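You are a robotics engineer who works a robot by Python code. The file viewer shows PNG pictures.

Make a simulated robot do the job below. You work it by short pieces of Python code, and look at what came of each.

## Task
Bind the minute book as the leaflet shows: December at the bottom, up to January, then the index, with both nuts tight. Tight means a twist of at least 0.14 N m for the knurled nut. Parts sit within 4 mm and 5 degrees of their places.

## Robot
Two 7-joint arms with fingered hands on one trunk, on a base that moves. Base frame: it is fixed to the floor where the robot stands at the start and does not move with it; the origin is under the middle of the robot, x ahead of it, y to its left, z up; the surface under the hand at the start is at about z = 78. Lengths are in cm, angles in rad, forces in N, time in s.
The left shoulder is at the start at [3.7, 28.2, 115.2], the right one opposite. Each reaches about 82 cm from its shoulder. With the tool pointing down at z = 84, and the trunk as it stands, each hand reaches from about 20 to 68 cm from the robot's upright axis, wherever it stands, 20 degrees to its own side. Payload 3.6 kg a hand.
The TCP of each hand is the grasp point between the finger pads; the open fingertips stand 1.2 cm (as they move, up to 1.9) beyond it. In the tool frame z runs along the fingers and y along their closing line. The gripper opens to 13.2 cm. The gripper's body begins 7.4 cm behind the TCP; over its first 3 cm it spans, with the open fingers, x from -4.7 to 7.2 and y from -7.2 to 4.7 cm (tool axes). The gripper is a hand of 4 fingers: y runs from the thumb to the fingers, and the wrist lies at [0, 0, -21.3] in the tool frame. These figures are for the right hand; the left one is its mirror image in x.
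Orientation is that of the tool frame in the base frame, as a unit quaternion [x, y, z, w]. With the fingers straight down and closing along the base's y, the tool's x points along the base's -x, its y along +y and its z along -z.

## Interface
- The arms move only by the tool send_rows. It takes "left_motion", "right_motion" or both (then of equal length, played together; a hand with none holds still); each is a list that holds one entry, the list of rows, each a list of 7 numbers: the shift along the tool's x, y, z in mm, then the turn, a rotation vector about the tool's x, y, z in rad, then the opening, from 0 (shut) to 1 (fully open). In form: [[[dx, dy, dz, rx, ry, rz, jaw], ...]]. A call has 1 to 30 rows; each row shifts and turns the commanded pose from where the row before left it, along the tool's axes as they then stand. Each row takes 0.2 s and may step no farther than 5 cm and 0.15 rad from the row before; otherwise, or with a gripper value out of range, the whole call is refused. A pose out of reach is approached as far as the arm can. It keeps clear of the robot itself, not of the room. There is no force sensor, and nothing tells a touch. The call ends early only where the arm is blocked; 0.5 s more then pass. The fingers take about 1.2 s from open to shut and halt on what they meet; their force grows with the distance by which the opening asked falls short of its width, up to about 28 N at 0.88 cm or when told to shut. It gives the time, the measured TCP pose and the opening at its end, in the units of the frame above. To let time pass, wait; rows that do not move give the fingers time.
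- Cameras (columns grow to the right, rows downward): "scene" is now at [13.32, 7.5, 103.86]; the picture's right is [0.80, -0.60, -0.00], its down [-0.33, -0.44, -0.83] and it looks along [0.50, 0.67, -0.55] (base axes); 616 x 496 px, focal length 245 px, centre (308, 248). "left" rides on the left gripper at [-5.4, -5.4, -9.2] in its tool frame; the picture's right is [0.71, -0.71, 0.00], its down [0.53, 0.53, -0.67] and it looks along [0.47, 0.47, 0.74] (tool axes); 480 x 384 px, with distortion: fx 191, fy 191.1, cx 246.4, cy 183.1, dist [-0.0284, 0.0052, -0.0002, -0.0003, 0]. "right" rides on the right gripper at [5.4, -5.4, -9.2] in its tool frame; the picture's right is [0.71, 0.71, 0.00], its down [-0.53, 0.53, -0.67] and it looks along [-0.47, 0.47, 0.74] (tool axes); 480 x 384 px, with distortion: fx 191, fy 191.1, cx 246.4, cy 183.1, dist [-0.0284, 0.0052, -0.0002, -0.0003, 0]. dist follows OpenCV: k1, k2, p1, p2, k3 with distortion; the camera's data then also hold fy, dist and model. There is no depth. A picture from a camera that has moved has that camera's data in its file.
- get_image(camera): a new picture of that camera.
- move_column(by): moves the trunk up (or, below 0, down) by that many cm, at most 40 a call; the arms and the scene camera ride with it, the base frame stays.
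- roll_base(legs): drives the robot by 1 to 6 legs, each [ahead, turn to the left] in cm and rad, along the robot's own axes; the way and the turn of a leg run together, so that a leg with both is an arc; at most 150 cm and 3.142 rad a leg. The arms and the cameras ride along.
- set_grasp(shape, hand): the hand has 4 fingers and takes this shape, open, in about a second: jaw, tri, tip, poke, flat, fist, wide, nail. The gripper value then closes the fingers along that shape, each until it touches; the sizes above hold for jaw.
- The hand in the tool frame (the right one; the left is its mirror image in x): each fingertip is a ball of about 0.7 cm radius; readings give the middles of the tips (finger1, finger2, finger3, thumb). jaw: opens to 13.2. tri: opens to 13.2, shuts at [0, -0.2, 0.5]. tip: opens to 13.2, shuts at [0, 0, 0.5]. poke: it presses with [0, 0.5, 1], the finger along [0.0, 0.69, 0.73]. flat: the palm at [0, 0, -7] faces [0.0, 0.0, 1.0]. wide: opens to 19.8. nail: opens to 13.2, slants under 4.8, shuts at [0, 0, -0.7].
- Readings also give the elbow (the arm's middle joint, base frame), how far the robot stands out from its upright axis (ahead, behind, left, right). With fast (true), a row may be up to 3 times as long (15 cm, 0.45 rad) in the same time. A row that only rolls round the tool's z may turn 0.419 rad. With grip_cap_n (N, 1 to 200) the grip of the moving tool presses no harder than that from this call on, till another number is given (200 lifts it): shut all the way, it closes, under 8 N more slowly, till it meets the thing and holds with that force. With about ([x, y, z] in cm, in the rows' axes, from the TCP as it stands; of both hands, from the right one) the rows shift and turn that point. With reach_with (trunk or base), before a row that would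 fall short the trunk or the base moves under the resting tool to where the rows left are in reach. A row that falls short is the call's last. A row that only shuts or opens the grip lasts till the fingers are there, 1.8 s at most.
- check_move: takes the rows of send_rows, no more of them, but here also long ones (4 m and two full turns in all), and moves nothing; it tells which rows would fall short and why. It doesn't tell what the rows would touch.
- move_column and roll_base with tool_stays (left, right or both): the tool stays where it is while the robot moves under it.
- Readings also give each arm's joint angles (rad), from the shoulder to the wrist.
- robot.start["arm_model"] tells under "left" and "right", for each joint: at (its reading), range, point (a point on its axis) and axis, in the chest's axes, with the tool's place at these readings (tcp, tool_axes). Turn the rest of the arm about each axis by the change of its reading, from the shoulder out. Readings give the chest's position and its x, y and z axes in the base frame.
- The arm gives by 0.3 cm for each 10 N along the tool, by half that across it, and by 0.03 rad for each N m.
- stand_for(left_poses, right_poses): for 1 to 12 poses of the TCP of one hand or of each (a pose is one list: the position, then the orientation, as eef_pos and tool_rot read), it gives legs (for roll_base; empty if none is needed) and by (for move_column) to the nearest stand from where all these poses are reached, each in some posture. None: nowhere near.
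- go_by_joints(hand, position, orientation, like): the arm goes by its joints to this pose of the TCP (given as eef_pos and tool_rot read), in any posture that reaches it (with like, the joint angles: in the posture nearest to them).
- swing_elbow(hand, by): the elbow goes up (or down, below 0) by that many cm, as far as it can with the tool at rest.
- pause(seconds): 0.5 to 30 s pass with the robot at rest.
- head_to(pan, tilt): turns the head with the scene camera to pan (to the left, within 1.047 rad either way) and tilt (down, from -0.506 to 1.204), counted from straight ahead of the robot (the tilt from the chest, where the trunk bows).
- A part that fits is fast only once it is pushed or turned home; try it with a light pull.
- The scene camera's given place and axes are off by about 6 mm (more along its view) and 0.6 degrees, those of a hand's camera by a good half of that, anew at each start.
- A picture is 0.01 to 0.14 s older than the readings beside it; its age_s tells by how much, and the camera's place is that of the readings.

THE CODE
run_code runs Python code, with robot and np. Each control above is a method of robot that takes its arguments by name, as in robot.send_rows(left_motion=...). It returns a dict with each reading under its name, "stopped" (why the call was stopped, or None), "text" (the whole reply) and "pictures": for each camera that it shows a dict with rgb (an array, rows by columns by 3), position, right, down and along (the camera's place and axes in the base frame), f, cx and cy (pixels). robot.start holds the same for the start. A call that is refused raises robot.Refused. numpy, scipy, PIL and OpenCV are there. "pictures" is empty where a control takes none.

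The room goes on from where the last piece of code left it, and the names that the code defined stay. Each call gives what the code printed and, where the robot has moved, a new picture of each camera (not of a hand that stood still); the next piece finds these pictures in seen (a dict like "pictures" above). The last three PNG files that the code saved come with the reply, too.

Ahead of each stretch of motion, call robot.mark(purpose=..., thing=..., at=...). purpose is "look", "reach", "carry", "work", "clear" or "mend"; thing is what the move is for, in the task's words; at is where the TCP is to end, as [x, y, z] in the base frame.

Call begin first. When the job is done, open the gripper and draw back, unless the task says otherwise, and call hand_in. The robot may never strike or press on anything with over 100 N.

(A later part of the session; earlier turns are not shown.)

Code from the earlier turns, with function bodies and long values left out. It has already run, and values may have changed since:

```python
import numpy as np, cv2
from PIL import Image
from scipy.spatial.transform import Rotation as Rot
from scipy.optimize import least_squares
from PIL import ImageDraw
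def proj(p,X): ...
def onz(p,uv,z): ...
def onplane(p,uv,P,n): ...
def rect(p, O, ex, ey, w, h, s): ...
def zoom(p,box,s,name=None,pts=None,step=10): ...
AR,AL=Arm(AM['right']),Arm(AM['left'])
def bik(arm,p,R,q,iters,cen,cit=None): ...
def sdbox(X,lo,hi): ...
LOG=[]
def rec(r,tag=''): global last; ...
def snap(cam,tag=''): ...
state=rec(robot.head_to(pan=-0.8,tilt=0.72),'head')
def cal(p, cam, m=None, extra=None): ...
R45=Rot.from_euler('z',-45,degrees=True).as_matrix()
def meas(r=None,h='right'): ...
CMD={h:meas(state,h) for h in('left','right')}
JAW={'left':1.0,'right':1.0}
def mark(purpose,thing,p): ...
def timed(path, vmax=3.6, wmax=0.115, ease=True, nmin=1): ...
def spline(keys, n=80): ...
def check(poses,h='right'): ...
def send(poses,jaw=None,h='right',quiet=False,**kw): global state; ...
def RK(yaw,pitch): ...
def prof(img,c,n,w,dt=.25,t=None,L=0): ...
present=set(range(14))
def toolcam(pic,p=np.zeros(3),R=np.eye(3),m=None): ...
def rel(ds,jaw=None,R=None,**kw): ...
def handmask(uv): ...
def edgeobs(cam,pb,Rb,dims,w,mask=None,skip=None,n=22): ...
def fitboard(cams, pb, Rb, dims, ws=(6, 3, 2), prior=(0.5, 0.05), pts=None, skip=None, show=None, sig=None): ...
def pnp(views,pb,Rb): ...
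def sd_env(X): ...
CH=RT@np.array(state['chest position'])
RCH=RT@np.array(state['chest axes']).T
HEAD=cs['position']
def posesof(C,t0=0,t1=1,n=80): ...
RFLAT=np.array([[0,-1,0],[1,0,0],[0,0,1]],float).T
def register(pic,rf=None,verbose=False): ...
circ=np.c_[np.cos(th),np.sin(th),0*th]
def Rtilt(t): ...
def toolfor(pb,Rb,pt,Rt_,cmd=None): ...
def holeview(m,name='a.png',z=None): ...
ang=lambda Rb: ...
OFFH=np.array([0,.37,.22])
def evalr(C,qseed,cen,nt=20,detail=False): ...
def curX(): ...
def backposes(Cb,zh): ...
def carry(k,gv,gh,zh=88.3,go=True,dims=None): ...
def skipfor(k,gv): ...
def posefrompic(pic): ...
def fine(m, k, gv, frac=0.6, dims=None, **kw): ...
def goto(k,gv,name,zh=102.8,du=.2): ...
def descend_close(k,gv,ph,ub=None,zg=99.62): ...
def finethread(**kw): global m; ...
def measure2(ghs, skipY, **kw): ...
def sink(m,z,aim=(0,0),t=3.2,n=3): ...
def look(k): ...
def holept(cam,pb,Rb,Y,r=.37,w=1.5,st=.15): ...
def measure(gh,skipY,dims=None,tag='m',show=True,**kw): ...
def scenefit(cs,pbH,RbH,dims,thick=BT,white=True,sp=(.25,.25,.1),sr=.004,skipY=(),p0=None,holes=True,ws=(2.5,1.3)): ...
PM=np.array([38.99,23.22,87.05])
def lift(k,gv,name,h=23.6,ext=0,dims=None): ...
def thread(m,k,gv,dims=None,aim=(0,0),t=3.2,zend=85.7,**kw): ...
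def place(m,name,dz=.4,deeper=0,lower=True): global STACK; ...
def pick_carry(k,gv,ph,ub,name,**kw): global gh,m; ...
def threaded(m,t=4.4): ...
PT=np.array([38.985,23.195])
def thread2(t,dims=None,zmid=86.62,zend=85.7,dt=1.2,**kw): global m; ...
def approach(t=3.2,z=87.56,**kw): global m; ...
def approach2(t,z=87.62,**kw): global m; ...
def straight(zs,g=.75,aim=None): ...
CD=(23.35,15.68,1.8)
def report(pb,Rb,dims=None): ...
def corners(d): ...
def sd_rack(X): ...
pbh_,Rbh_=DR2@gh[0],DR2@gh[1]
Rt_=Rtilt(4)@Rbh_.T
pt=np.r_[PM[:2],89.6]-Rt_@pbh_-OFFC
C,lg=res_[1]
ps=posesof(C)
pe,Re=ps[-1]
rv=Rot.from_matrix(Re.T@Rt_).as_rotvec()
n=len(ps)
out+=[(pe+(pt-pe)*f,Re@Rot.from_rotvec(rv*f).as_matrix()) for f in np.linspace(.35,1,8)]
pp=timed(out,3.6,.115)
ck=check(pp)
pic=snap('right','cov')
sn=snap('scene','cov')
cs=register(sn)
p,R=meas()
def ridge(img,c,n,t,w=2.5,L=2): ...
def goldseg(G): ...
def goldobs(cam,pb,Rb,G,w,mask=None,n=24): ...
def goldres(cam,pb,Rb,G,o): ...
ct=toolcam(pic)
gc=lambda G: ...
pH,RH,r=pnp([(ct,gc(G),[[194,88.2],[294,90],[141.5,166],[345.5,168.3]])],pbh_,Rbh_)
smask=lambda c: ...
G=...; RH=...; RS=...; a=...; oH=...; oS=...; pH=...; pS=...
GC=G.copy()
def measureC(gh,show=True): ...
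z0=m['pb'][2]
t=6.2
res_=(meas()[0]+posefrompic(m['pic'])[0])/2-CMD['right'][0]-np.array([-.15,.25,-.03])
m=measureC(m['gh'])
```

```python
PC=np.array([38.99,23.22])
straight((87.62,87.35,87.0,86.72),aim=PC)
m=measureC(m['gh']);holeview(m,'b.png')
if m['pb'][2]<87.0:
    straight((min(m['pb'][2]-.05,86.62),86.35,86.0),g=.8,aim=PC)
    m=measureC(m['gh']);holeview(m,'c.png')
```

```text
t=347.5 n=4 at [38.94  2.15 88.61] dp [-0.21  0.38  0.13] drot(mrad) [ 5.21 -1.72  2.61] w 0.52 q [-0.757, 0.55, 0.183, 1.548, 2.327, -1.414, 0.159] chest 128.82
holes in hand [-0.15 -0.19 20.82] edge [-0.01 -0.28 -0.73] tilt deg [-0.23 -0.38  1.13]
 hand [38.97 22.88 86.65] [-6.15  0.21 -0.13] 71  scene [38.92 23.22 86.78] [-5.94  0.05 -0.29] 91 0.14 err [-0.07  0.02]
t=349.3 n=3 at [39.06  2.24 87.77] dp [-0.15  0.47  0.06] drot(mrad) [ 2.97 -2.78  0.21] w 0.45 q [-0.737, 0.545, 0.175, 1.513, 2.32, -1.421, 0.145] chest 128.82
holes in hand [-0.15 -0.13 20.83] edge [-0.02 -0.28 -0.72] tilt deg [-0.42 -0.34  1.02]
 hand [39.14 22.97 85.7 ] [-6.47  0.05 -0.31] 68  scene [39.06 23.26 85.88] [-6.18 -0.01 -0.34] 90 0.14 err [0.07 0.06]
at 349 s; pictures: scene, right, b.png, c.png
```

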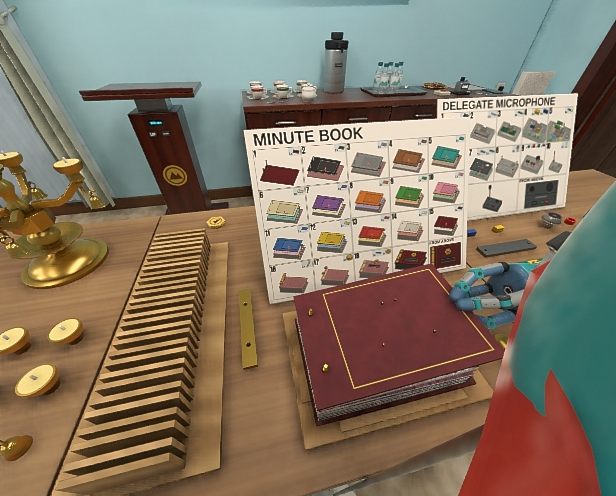

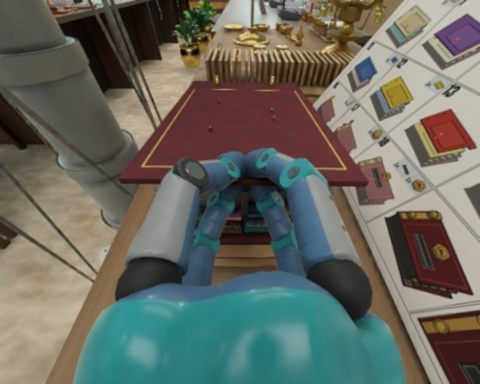

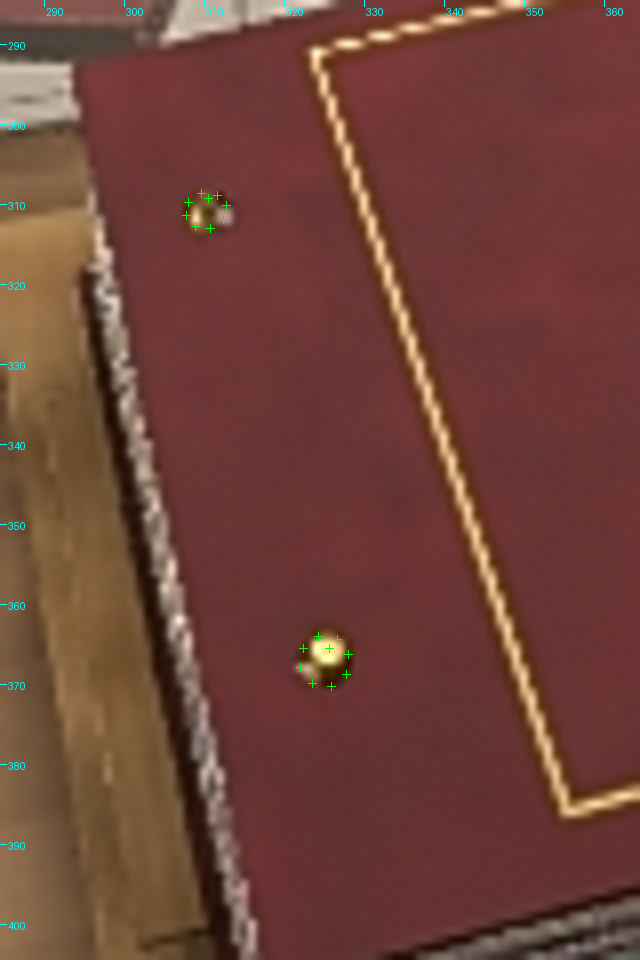

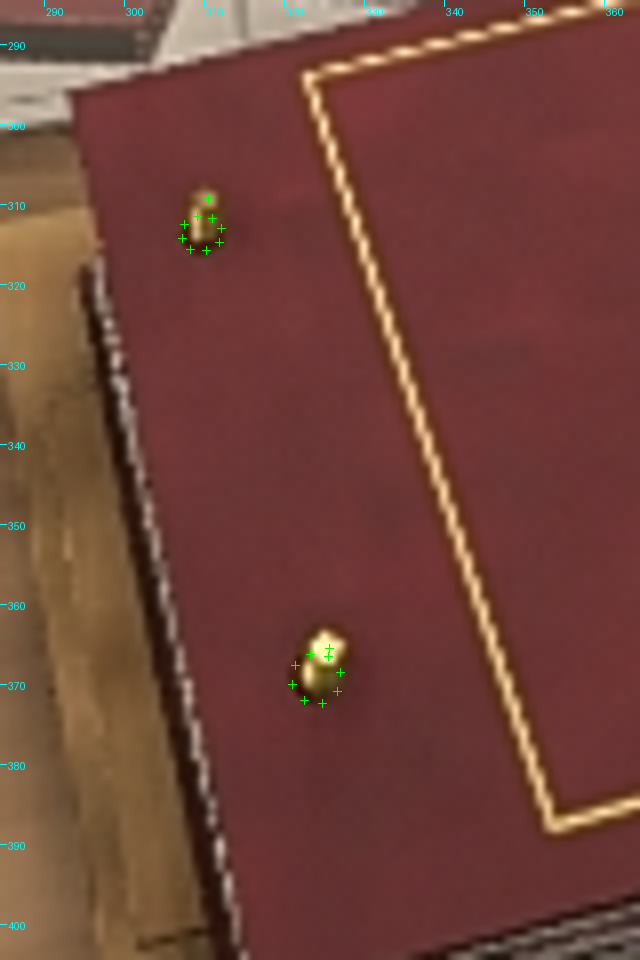

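```python
def picsof(tag,cam='right'):return [cal(r['pictures'][cam],cam) for t,r in LOG if t==tag and cam in r['pictures']]
hv=picsof('hov')[-1];lf=picsof('lift');print([c['position'] for c in lf[-7:]])
def top(c,u0,u1,v0,v1,z,s=20,name=None,step=2):
    im=Image.fromarray(rect(c,[u1,v1,z],[0,-1,0],[-1,0,0],v1-v0,u1-u0,s));d=ImageDraw.Draw(im)
    for v in np.arange(np.ceil(v0/step)*step,v1,step):d.line([(v1-v)*s,0,(v1-v)*s,8],fill='cyan');d.text(((v1-v)*s+2,8),'%g'%v,fill='cyan')
    for u in np.arange(np.ceil(u0/step)*step,u1,step):d.line([0,(u1-u)*s,8,(u1-u)*s],fill='cyan');d.text((10,(u1-u)*s-4),'%g'%u,fill='cyan')
    if name:im.save(name)
    return im
def vstack(ims,name):
    W=max(i.width for i in ims);o=Image.new('RGB',(W,sum(i.height for i in ims)));y=0
    for i in ims:o.paste(i,(0,y));y+=i.height
    o.save(name)
def hstack(ims,name):
    H=max(i.height for i in ims);o=Image.new('RGB',(sum(i.width for i in ims),H));x=0
    for i in ims:o.paste(i,(x,0));x+=i.width
    o.save(name)
vstack([top(c,68,90,-22,34,79.2,18) for c in(hv,lf[-1],lf[-5])],'a.png')
cs=m['cs'];hstack([top(cs,76,88,34,46,79.2,40,step=1),zoom(cs,(200,208,234,234),16)],'b.png')
sn=picsof('rel','scene')[-1];zoom(sn,(470,310,520,370),14,'c.png')
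```

```text
[array([ 23.12,  45.87, 133.46]), array([ 49.42,  47.43, 133.39]), array([ 55.9 ,  44.1 , 133.46]), array([ 29.04,  45.78, 133.42]), array([ 40.74,  45.8 , 133.3 ]), array([ 35.12,  45.8 , 133.15]), array([ 61.23,  45.56, 119.33])]
at 349 s; pictures: a.png, b.png, c.png
```

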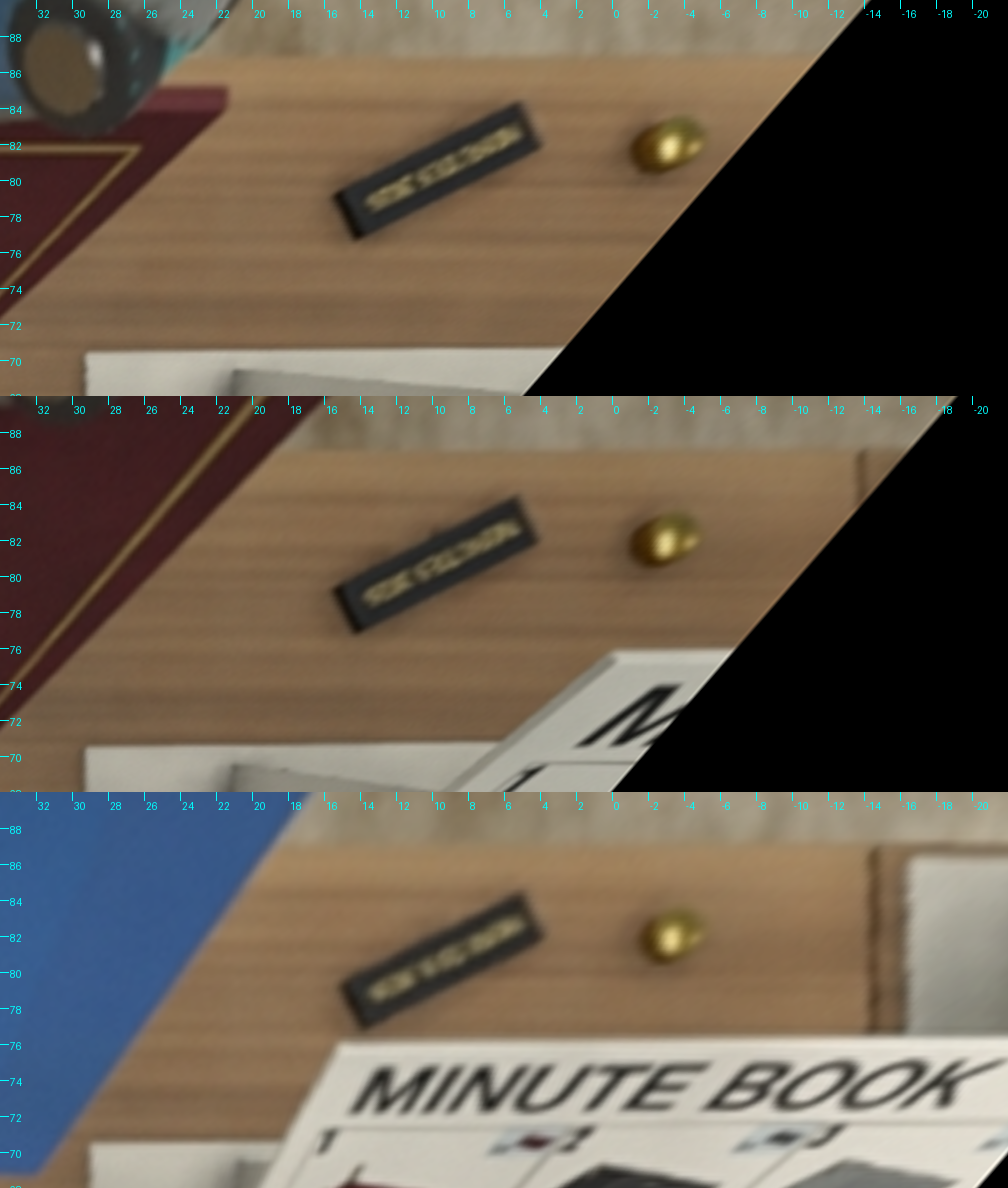

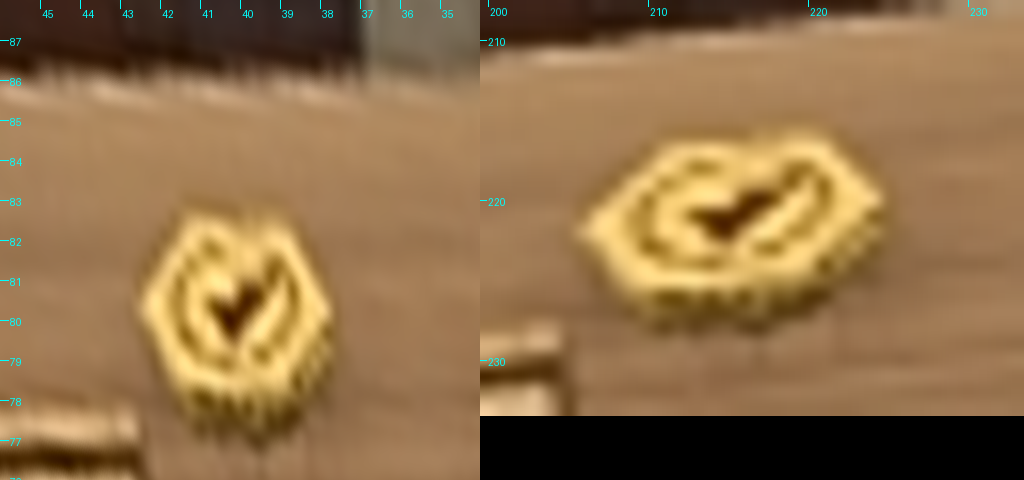

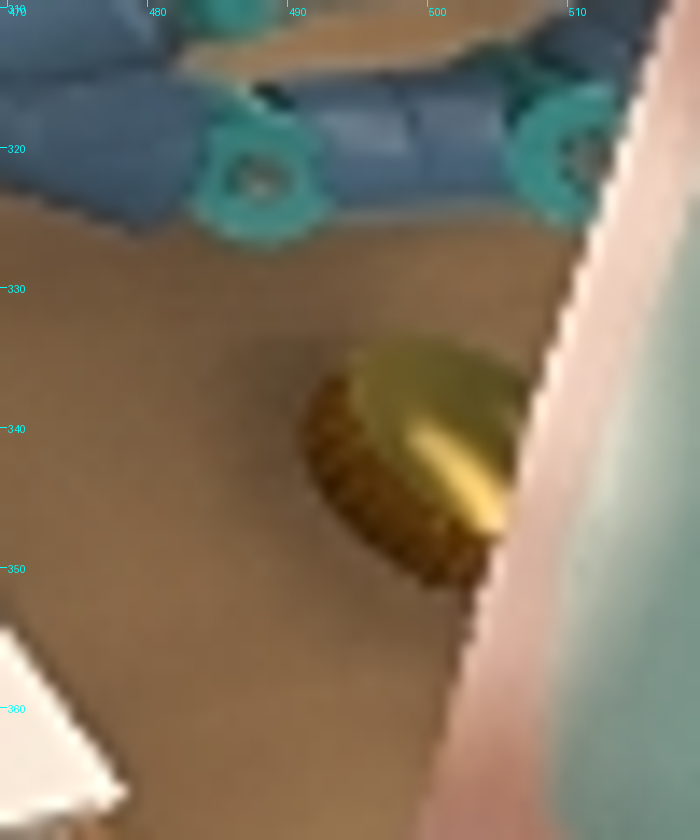

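```python
print(proj(cs,[[67.1,-16,79],[82.4,-16,105],[82.4,-59,105],[67.1,-59,79]]))
def sd_stand(X,u0,v0,v1):
    a=(X[...,0]-u0)*.5+(X[...,2]-79)*.866;n=(X[...,0]-u0)*.866-(X[...,2]-79)*.5
    face=sdbox(np.stack([a,X[...,1],n],-1),[-1,v0,0],[30.2,v1,1])
    body=np.maximum(sdbox(X,[u0,v0,70],[u0+19.4,v1,100]),np.maximum(-n,((X[...,0]-u0-19.4)+(X[...,2]-79)*.25)*.97))
    return np.minimum(face,body)
def sd_all(X,book=True,table=True):
    d=np.minimum(np.minimum(sd_env(X),sd_stand(X,51.2,-14,29.2)),np.minimum(sd_stand(X,67.1,-60,-16),sdbox(X,[30,37,0],[71,54.5,84.5])))
    if book:d=np.minimum(d,np.minimum(sdbox(X,[31,1.5,0],[47,25.1,85.4]),sdbox(X,[33.5,21.7,0],[44.5,24.7,87.8])))
    if table:d=np.minimum(d,sdbox(X,[26.5,-200,70],[88,200,78.8]))
    return d
CAMT=np.array([5.4,-5.4,-9.8])
def audit(poses,q=None,cen=.1,ch=None,rch=None,arm=None,show=3):
    arm=arm or AR;ch=CH if ch is None else ch;rch=RCH if rch is None else rch
    q=np.array(state['right_joint angles'] if q is None else q,float)[None];out=[]
    for i,(p,R) in enumerate(poses):
        q,e,Ps=bik(arm,((p-ch)@rch)[None],(rch.T@R)[None],q,4,np.array([cen]));Pw=Ps[0]@rch.T+ch
        f=np.linspace(0,1,6)[:,None];ua=Pw[1]+(Pw[3]-Pw[1])*f;fa=Pw[3]+(Pw[5]-Pw[3])*f
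        ca=min(sd_all(ua).min()-6,sd_all(fa).min()-5)
        H=np.array([CAMT,[0,0,-11],[0,0,-16],[0,0,-21.3]])@R.T+p;chd=(sd_all(H)-[3,4.7,4.7,5]).min()
        hd=(np.linalg.norm(np.vstack([H,fa])-HEAD,axis=1)-4.7).min()
        out.append((q[0].copy(),e[0],ca,chd,Pw[3],hd))
        if show and(i%show==0 or i==len(poses)-1):print(i,p.round(1),q[0],'err %.1f arm %.1f hand %.1f head %.1f'%(e[0],ca,chd,hd),'elbow',Pw[3].round(0))
    return out
print(CH,HEAD,RCH)
RA=RK(45,0);print(RA)
for p in([48,33.15,92],[48,33.15,79.3],[39,23.2,86],[35,23.2,87],[43,23.2,87],[36,-7.5,80]):
    audit([(np.array(p,float),RA)]*8,q=[1.23,0.4,-1.14,1.686,1.283,-1.681,.5],show=0)[-1];o=audit([(np.array(p,float),RA)]*8,q=[1.23,0.4,-1.14,1.686,1.283,-1.681,.5],show=0)[-1];print(p,o)
```

```text
[[434.77 224.1 ]
 [434.48  98.13]
 [577.45  92.3 ]
 [565.78 206.04]]
[  8.04  26.47 128.2 ] [ 23.29  28.17 115.88] [[ 0.84 -0.55  0.  ]
 [ 0.55  0.84  0.  ]
 [-0.    0.    1.  ]]
[[-1. -0.  0.]
 [-0.  1.  0.]
 [ 0.  0. -1.]]
[48, 33.15, 92] (array([ 1.  ,  0.77, -1.3 ,  1.93,  1.15, -1.44,  0.36]), np.float64(1.791879878583984e-08), np.float64(10.750957459726134), np.float64(10.071200000000001), array([ 55.65,   5.64, 118.08]), np.float64(19.202162877446835))
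[48, 33.15, 79.3] (array([ 0.82,  0.61, -1.39,  1.62,  0.96, -1.24,  0.24]), np.float64(6.25037696123527e-09), np.float64(8.570569213132638), np.float64(0.315493930020077), array([ 52.14,   6.63, 111.43]), np.float64(24.01073494221209))
[39, 23.2, 86] (array([ 0.75,  0.87, -1.46,  2.25,  0.81, -1.41,  0.6 ]), np.float64(6.432729095991953e-08), np.float64(9.855005767649516), np.float64(4.500000000000003), array([ 53.02,  -1.26, 113.86]), np.float64(13.87771075326447))
[35, 23.2, 87] (array([ 0.77,  0.8 , -1.53,  2.33,  0.76, -1.49,  0.74]), np.float64(8.898965491258642e-08), np.float64(9.519892781381095), np.float64(5.500000000000003), array([ 52.82,   0.84, 112.84]), np.float64(10.10887171218873))
[43, 23.2, 87] (array([ 0.77,  0.94, -1.39,  2.2 ,  0.9 , -1.37,  0.47]), np.float64(5.372978863092629e-08), np.float64(10.255146273348405), np.float64(5.500000000000003), array([ 53.6 ,  -2.71, 115.66]), np.float64(16.993902415395876))
[36, -7.5, 80] (array([ 0.09,  1.57, -1.56,  2.25,  0.14, -0.68,  0.5 ]), np.float64(5.099907322154498e-08), np.float64(13.264912887877259), np.float64(5.899999999999996), array([ 43.17, -21.62, 125.52]), np.float64(35.87910664514497))
at 349 s; pictures: none, as the robot has not moved
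```

```python
place(m,'front cover',dz=.5,lower=False); present.discard(13)
keys=[CMD['right'],(np.array([40,0,92.]),RK(-80,50)),(np.array([43,13,96.]),RK(-30,24)),(np.array([47,28,94.5]),RK(28,4)),(np.array([48,33.0,91.]),RK(45,0))]
pp=timed(spline(keys),4.1,.135);print(len(pp),check(pp));o=audit(pp,show=2)
```

```text
[39.23  2.2  87.06] 6.2 0.22 every row is in reach
t=352.2 n=5 at [39.16 -1.33 87.54] dp [-0.06  0.37  0.07] drot(mrad) [ 4.09 -1.63  0.2 ] w 2.38 q [-0.946, 0.735, 0.209, 1.843, 2.059, -1.052, 0.419] chest 128.8
22 every row is in reach
0 [39.4 -1.4 88.6] [-0.97  0.77  0.24  1.9   2.04 -1.05  0.47] err 0.0 arm 15.5 hand 10.5 head 35.5 elbow [ 17. -25. 117.]
2 [40.2  0.5 92.4] [-0.98  0.94  0.29  2.08  1.92 -1.05  0.66] err 0.0 arm 15.4 hand 12.2 head 31.7 elbow [ 20. -27. 120.]
4 [40.9  3.4 94.1] [-0.86  1.11  0.24  2.21  1.78 -1.08  0.84] err 0.0 arm 14.4 hand 12.9 head 27.7 elbow [ 26. -27. 121.]
6 [41.7  6.8 95.2] [-0.62  1.27  0.08  2.29  1.66 -1.14  0.99] err 0.0 arm 13.8 hand 12.9 head 23.9 elbow [ 34. -26. 121.]
8 [42.4 10.5 95.9] [-0.24  1.32 -0.2   2.34  1.56 -1.27  1.09] err 0.0 arm 13.7 hand 12.7 head 20.4 elbow [ 40. -22. 120.]
10 [43.3 14.3 96. ] [ 0.11  1.22 -0.45  2.33  1.46 -1.45  1.1 ] err 0.0 arm 13.9 hand 12.5 head 17.8 elbow [ 45. -18. 117.]
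12 [44.3 17.8 95.8] [ 0.35  1.11 -0.63  2.29  1.37 -1.58  1.02] err 0.0 arm 14.4 hand 12.3 head 16.3 elbow [ 48. -13. 115.]
14 [45.3 21.3 95.5] [ 0.53  1.   -0.78  2.23  1.29 -1.66  0.9 ] err 0.0 arm 11.8 hand 12.1 head 15.6 elbow [ 51.  -8. 114.]
16 [46.2 24.8 95.1] [ 0.68  0.91 -0.92  2.16  1.22 -1.68  0.74] err 0.0 arm 10.3 hand 11.9 head 15.6 elbow [ 53.  -3. 115.]
18 [47.2 28.7 94.3] [ 0.8   0.83 -1.04  2.07  1.15 -1.65  0.55] err 0.0 arm 9.6 hand 11.4 head 16.6 elbow [ 54.   1. 115.]
20 [47.9 32.3 91.6] [ 0.86  0.74 -1.14  1.95  1.08 -1.56  0.34] err 0.0 arm 9.3 hand 9.9 head 19.2 elbow [ 54.   4. 115.]
21 [48. 33. 91.] [ 0.87  0.72 -1.17  1.92  1.07 -1.54  0.3 ] err 0.0 arm 9.3 hand 9.6 head 19.8 elbow [ 54.   5. 115.]
at 352 s; pictures: scene, right, b.png
```

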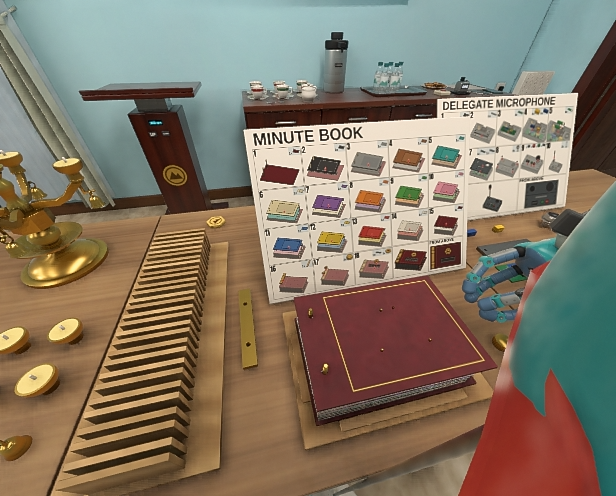

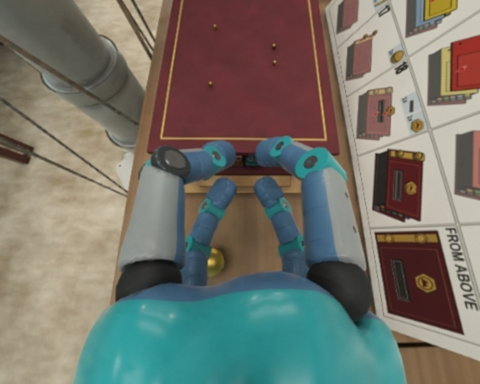

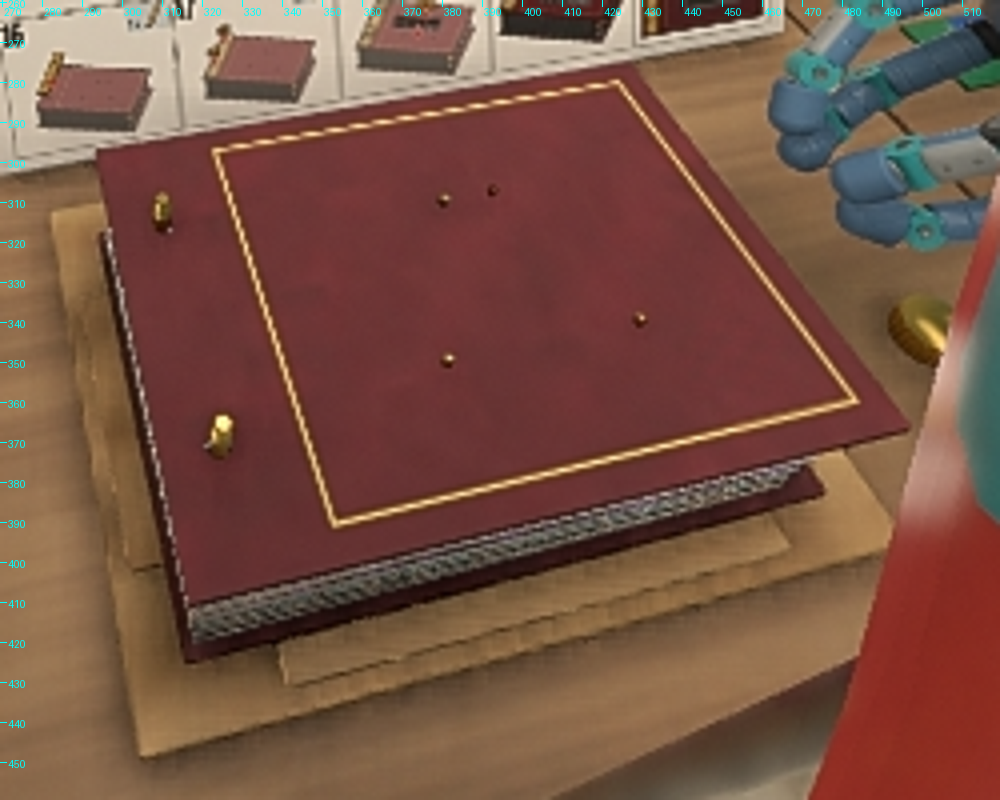

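```python
sn=snap('scene','cov');cs=register(sn);CS0=cs
def fitcover(cs,pS,RS,mask=smask,zs=.05):
    p0=pS.copy()
    for w in(4,2):
        oS=goldobs(cs,pS,RS,GC,w,mask)
        def f(x):
            p1=pS+x[:3];R1=Rot.from_rotvec(x[3:]).as_matrix()@RS
            return np.r_[goldres(cs,p1,R1,GC,oS)/.2,(p1-p0)/[.5,.5,zs],Rot.from_matrix(R1@RFLAT.T).as_rotvec()/[.005,.005,.05]]
        o=least_squares(f,np.zeros(6),loss='soft_l1');pS=pS+o.x[:3];RS=Rot.from_rotvec(o.x[3:]).as_matrix()@RS
    print(pS,ang(RS),len(oS),np.std(o.fun[:-6]).round(2));return pS,RS
pC,RC=fitcover(cs,np.r_[PM[:2],85.25],RFLAT,zs=.3)
print([onz(cs,q,pC[2]+.15) for q in([380.3,309.3],[392.5,306.8],[381.5,349.2],[429.3,339.2])])
hstack([top(cs,38,58,29,38,79.15,45,step=1),zoom(cs,(230,282,268,374),10)],'a.png')
pic=snap('right','cov');c=cal(pic,'right');zoom(pic,(185,235,245,290),14,'b.png')
zoom(cs,(296,298,340,384),11,'c.png',pts=proj(cs,[[u,23.22,z] for u in(34.99,42.99) for z in(87.05,86.05,pC[2])]),step=5)
```

```text
[39.06 23.21 85.32] [ 0.21 -0.17 -0.54] 96 0.16
[array([41.77, 12.7 , 85.47]), array([41.79, 10.7 , 85.47]), array([36.03, 15.21, 85.47]), array([35.94,  8.29, 85.47])]
at 352 s; pictures: a.png, b.png, c.png
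```

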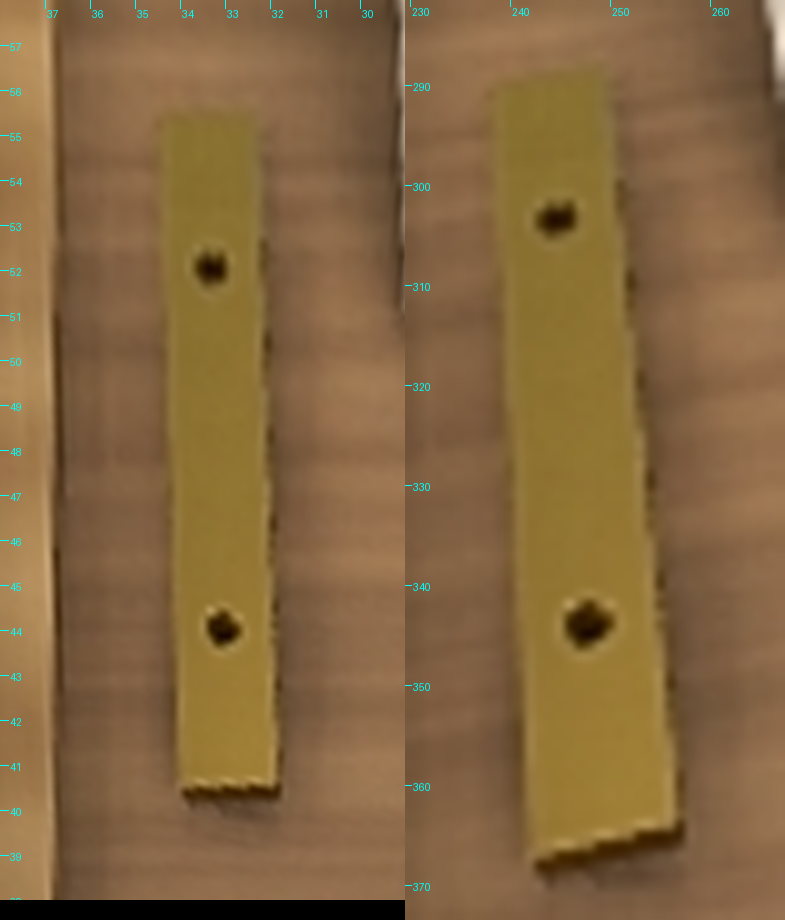

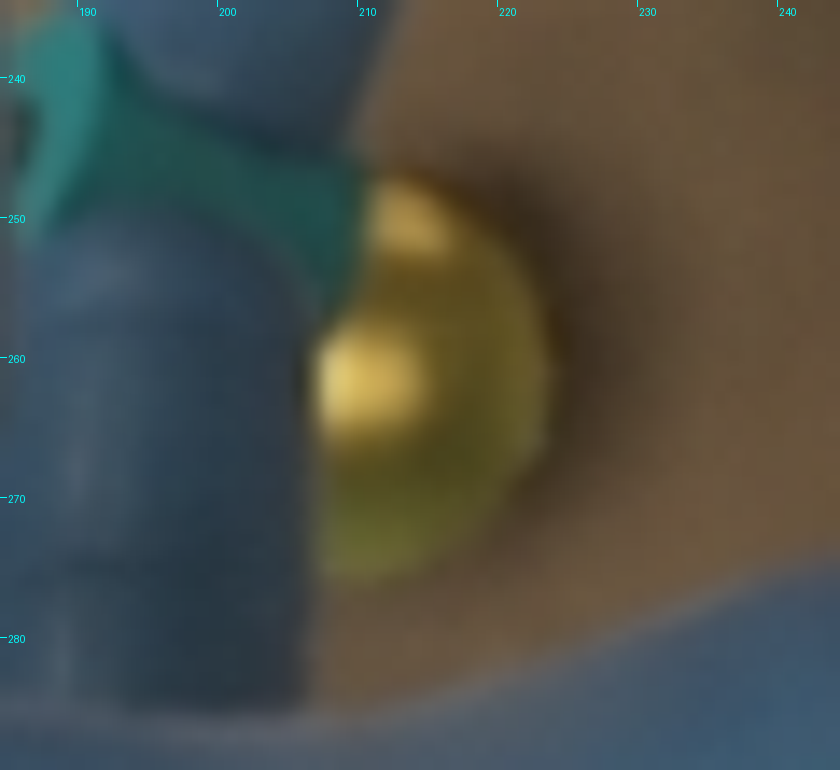

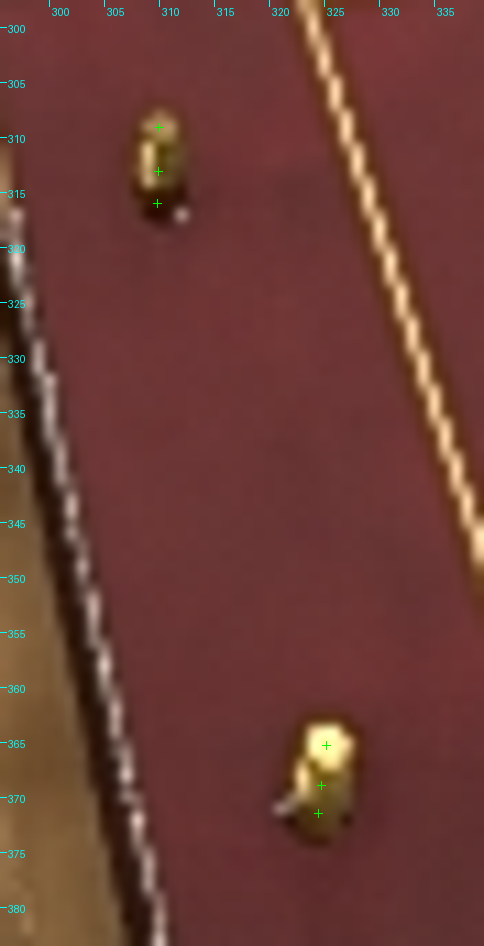

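```python
keys[-1]=(np.array([48.2,32.85,90.]),RK(46.8,0))
pp=timed(spline(keys),4.1,.135)
mark('reach','brass strip',[48,33.15,79]);send(pp,jaw=list(np.linspace(JAW['right'],.3,len(pp))))
state=rec(robot.set_grasp(shape='nail',hand='right'),'grasp');JAW['right']=1.0
print(state['text'])
```

```text
t=357.1 n=22 at [48.02 33.29 90.14] dp [-0.18  0.44  0.14] drot(mrad) [-0.92 -5.93  0.94] w 3.75 q [0.777, 0.667, -1.077, 1.88, 0.984, -1.599, 0.206] chest 128.66
t: 358.0
left_eef_pos: [-14.58, 76.75, 121.17]
left_tool_rot: [-0.442, 0.897, 0.0, -0.001]
left_width: 13.2
left_shape: jaw
left_fingertips: [[-7.27, -0.01, 0.54], [-0.06, 7.27, 0.51], [7.34, 0.0, 0.5], [0.02, -7.35, 0.54]]
left_joint angles: [0.623, 1.639, -0.168, 2.171, -1.229, 1.852, -0.763]
left_elbow: [-41.49, 70.55, 133.78]
right_eef_pos: [34.3, 47.28, 90.15]
right_tool_rot: [-0.183, 0.983, 0.0, 0.003]
right_width: 12.72
right_shape: nail
right_fingertips: [[9.29, 0.0, -0.67], [0.0, 7.14, 0.64], [-9.38, 0.07, -0.78], [-0.01, -7.27, 0.44]]
right_joint angles: [0.777, 0.667, -1.077, 1.881, 0.984, -1.599, 0.209]
right_elbow: [47.9, 21.69, 112.28]
trunk travel left (down, up): [-56.5, 11.1]
robot x, y, heading: [-1.08, 27.51, 0.917]
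stands out: [46.6, 26.0, 65.2, 49.2]
chest position: [-1.18, 27.51, 128.66]
chest axes: [[0.6093, 0.7929, -0.0038], [-0.7929, 0.6093, 0.0], [0.0023, 0.003, 1.0]]
head pan, tilt: [-0.799, 0.723]
at 358 s; pictures: scene, right
```

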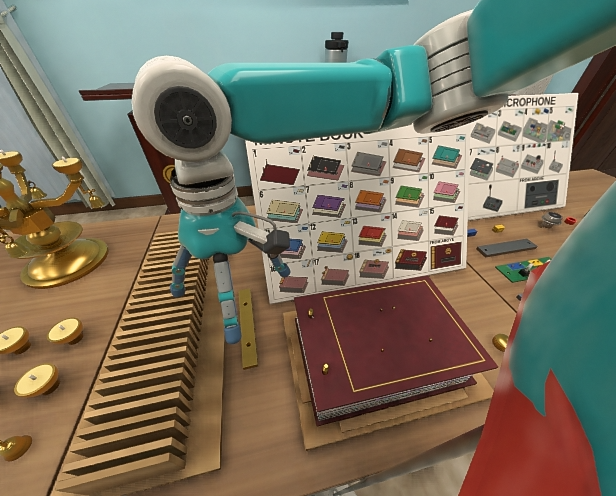

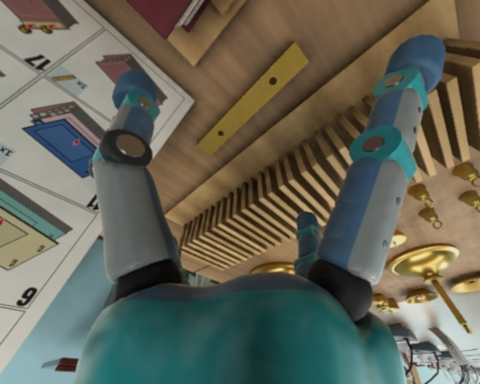

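```python
pic=snap('right','strip0');c=cal(pic,'right')
print(onz(c,np.array([[273,81],[220.5,133]]),79.15))
p0,R0=CMD['right']
send([(p0+[0,0,-d],R0) for d in(.3,1,2.2,3.6,5,6.3,7.2,7.6)],jaw=[.85,.7,.55,.42,.32,.26,.25,.25])
print(state['right_fingertips'])
pic=snap('right','strip1');c=cal(pic,'right')
zoom(pic,(120,20,400,240),4.5,'a.png',step=20)
top(c,38,58,27,39,79.15,45,'b.png',step=1)
```

```text
[[43.94 32.94 79.15]
 [51.94 33.16 79.15]]
t=360.1 n=8 at [48.13 33.24 82.33] dp [-0.07  0.39 -0.07] drot(mrad) [-0.92 -5.93 -1.02] w 3.36 q [0.698, 0.597, -1.155, 1.693, 0.869, -1.44, 0.129] chest 128.66
[[9.33, 0.03, -0.53], [0.03, 2.24, -0.71], [-9.53, 0.04, -0.83], [-0.03, -2.6, -0.63]]
at 360 s; pictures: scene, right, a.png, b.png
```

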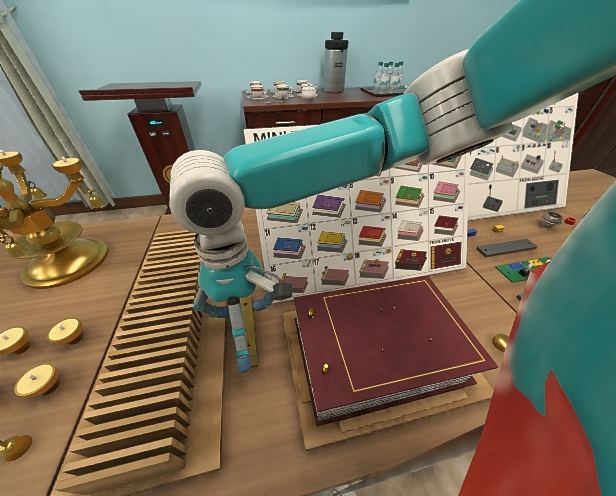

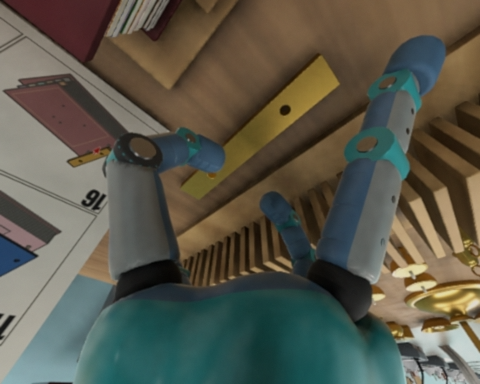

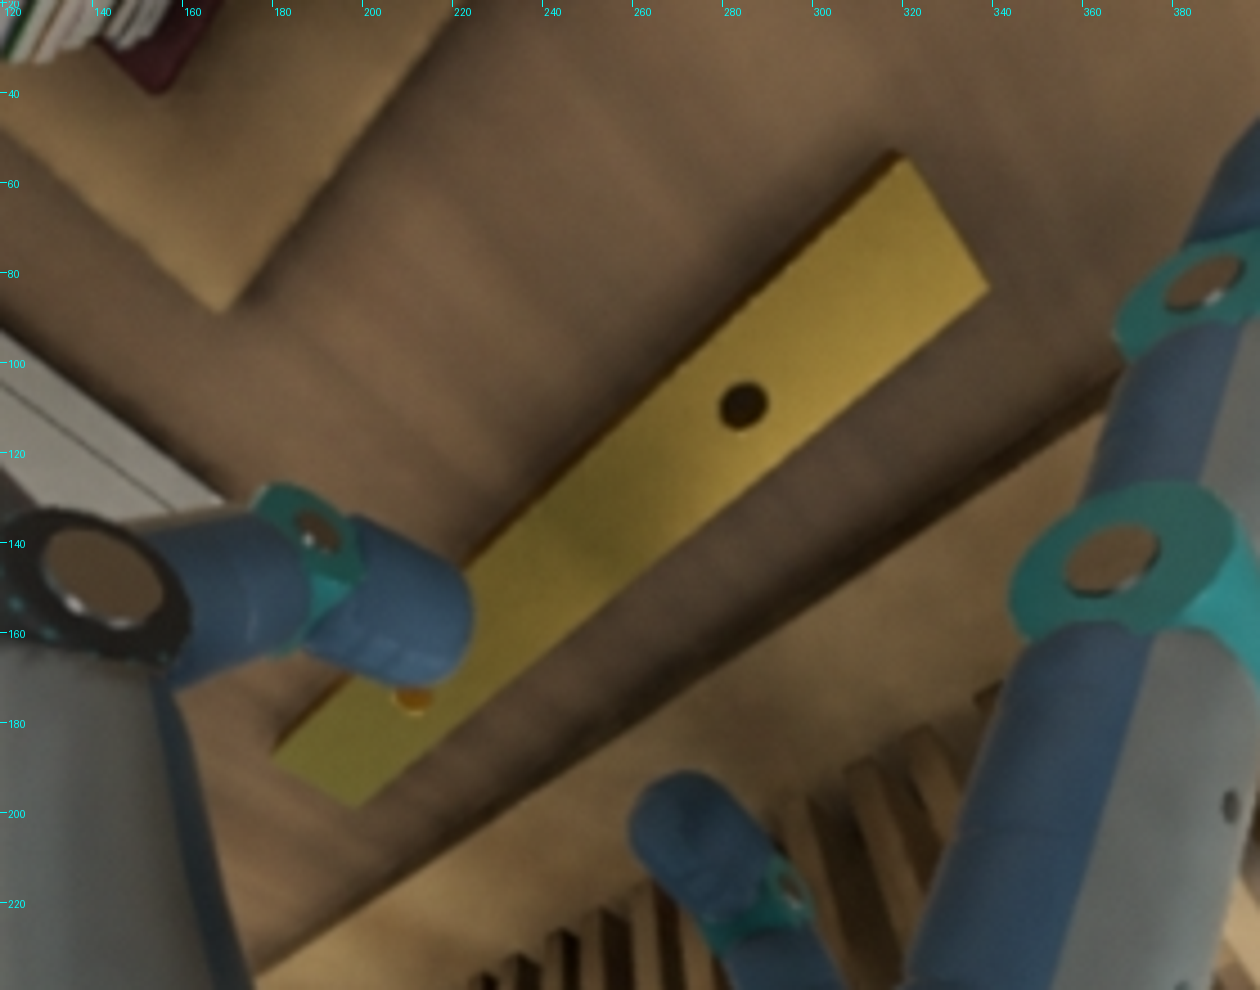

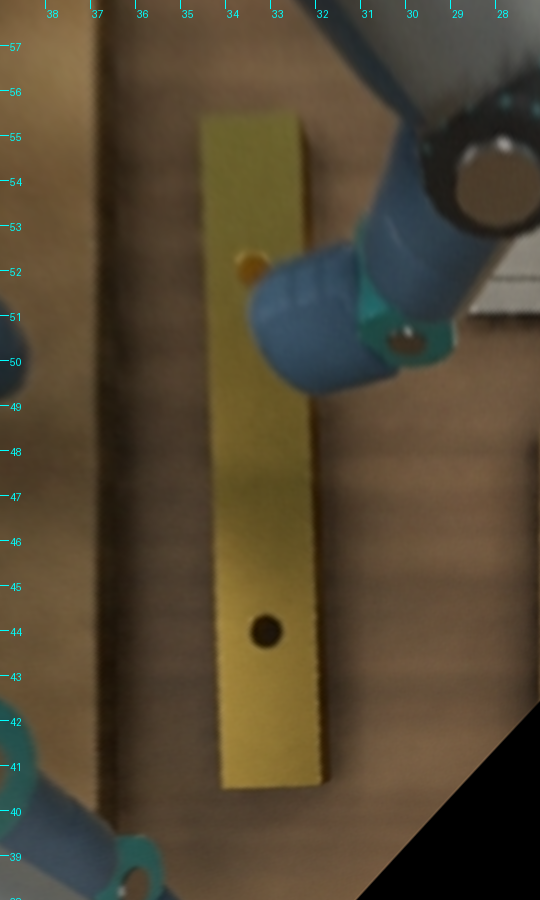

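```python
ct=toolcam(pic);p,R=meas()
SD=(14.85,2.2,7.425)   # strip frame: x along, y across, z up, origin top centre
RS0=np.diag([-1.,1,-1])  # strip x=+u, y=+v, z=up, in the tool frame
X=np.array([[-7.425,-1.1,0],[-7.425,1.1,0],[7.425,-1.1,0],[7.425,1.1,0],[-4,0,0]])
ps_,Rs_,r=pnp([(ct,X,[[321,54.5],[339.7,83.3],[180,187.5],[198.5,199.3],[284.7,109.5]])],np.array([0,0,3.2]),RS0)
print(ps_,np.degrees(Rot.from_matrix(Rs_@RS0.T).as_rotvec()),r,'world',p+R@ps_)
ps2,Rs2,info,obs=fitboard([(ct,lambda c:(c[0]<228 and c[1]<176))],ps_,Rs_,SD,ws=(2,1.5),prior=(.3,.02));print(ps2,np.degrees(Rot.from_matrix(Rs2@RS0.T).as_rotvec()),info,p+R@ps2,np.degrees(Rot.from_matrix(R@Rs2).as_rotvec()))
zoom(pic,(270,40,350,120),12,'a.png',pts=proj(ct,ps2+np.array([[x,-1.1,-h] for x in(-7.425,-6,-4.5) for h in(0,.3,.5)]+[[-4+.365*np.cos(a),.365*np.sin(a),0] for a in np.arange(8)*np.pi/4])@Rs2.T))
zoom(pic,(170,120,310,230),9,'b.png',pts=proj(ct,np.array(state['right_fingertips'])))
```

```text
[ 0.09 -0.24  3.28] [-0.74  0.13 -0.15] [-0.1 -0.4 -0.2  0.5 -0.4  0.   0.4 -0.1  0.3  0. ] world [48.07 32.99 79.05]
[ 0.09 -0.23  3.33] [-0.76  0.64 -0.31] [[(22, -0.01), (0, None), (15, -0.01), (22, 0.0)]] [48.07 33.   79.  ] [0.7  0.31 2.05]
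at 360 s; pictures: a.png, b.png
```

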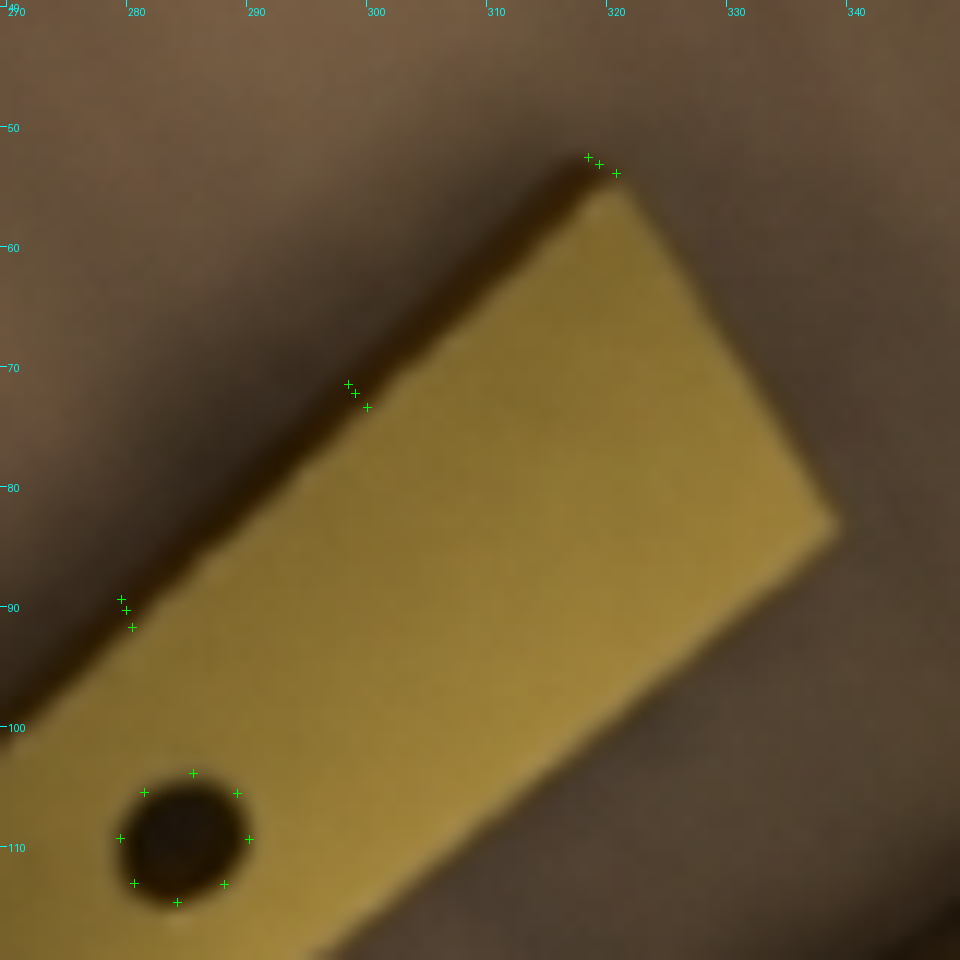

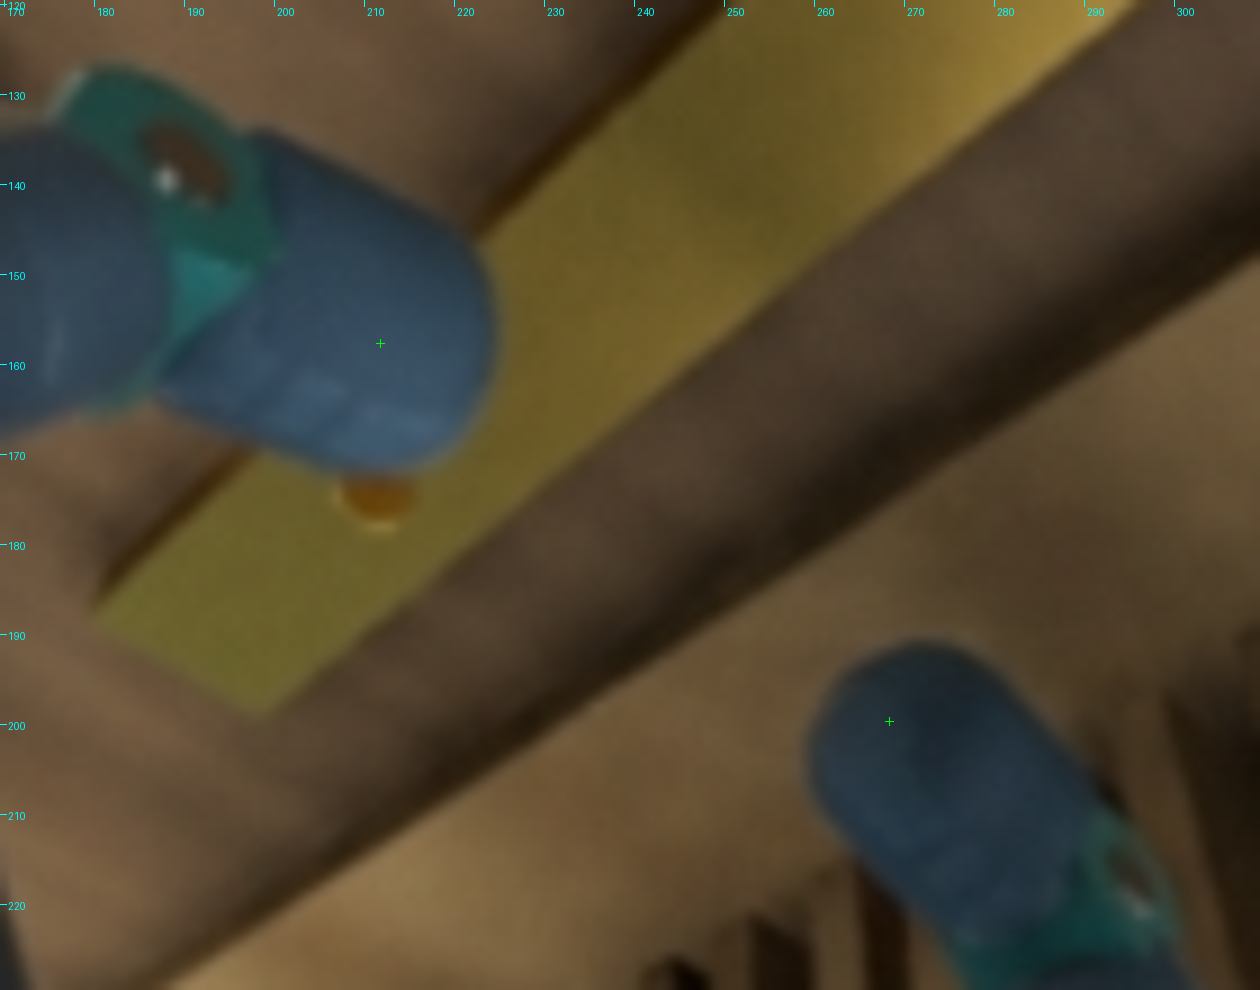

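```python
p0,R0=CMD['right'];d=R0@[.09,-.05,0]
rel([d+[0,0,-z] for z in(.7,1.9,3.0,3.65,4.0)],jaw=.25);print(state['right_fingertips'])
pic=snap('right','strip2');ct=toolcam(pic)
def stripfit(pic,pb,Rb,mask=lambda c:(c[0]<245 and c[1]<178) or (250<c[0]<300 and c[1]>180),ws=(5,2.5,1.5)):
    pb,Rb,info,obs=fitboard([(toolcam(pic),mask)],pb,Rb,SD,ws=ws,prior=(.3,.03));print('strip in hand',pb,np.degrees(Rot.from_matrix(Rb@RS0.T).as_rotvec()),info);return pb,Rb,obs
pb,Rb,obs=stripfit(pic,np.array([0,-.18,-.65]),Rs_)
zoom(pic,(130,40,420,260),4.5,'a.png',step=20,pts=obs[0][1])
```

```text
t=361.6 n=5 at [48.03 33.28 78.42] dp [-0.08  0.48  0.02] drot(mrad) [-0.92 -5.93 -1.02] w 3.25 q [0.661, 0.552, -1.187, 1.576, 0.824, -1.354, 0.089] chest 128.66
[[9.39, 0.03, -0.82], [0.03, 2.24, -0.71], [-9.02, 0.03, -0.43], [-0.05, -2.25, -0.65]]
strip in hand [-0.01 -0.22 -0.71] [ 0.58  0.03 -0.02] [[(22, 0.01), (9, 0.0), (17, -0.01), (17, -0.03)]]
at 362 s; pictures: scene, right, a.png
```

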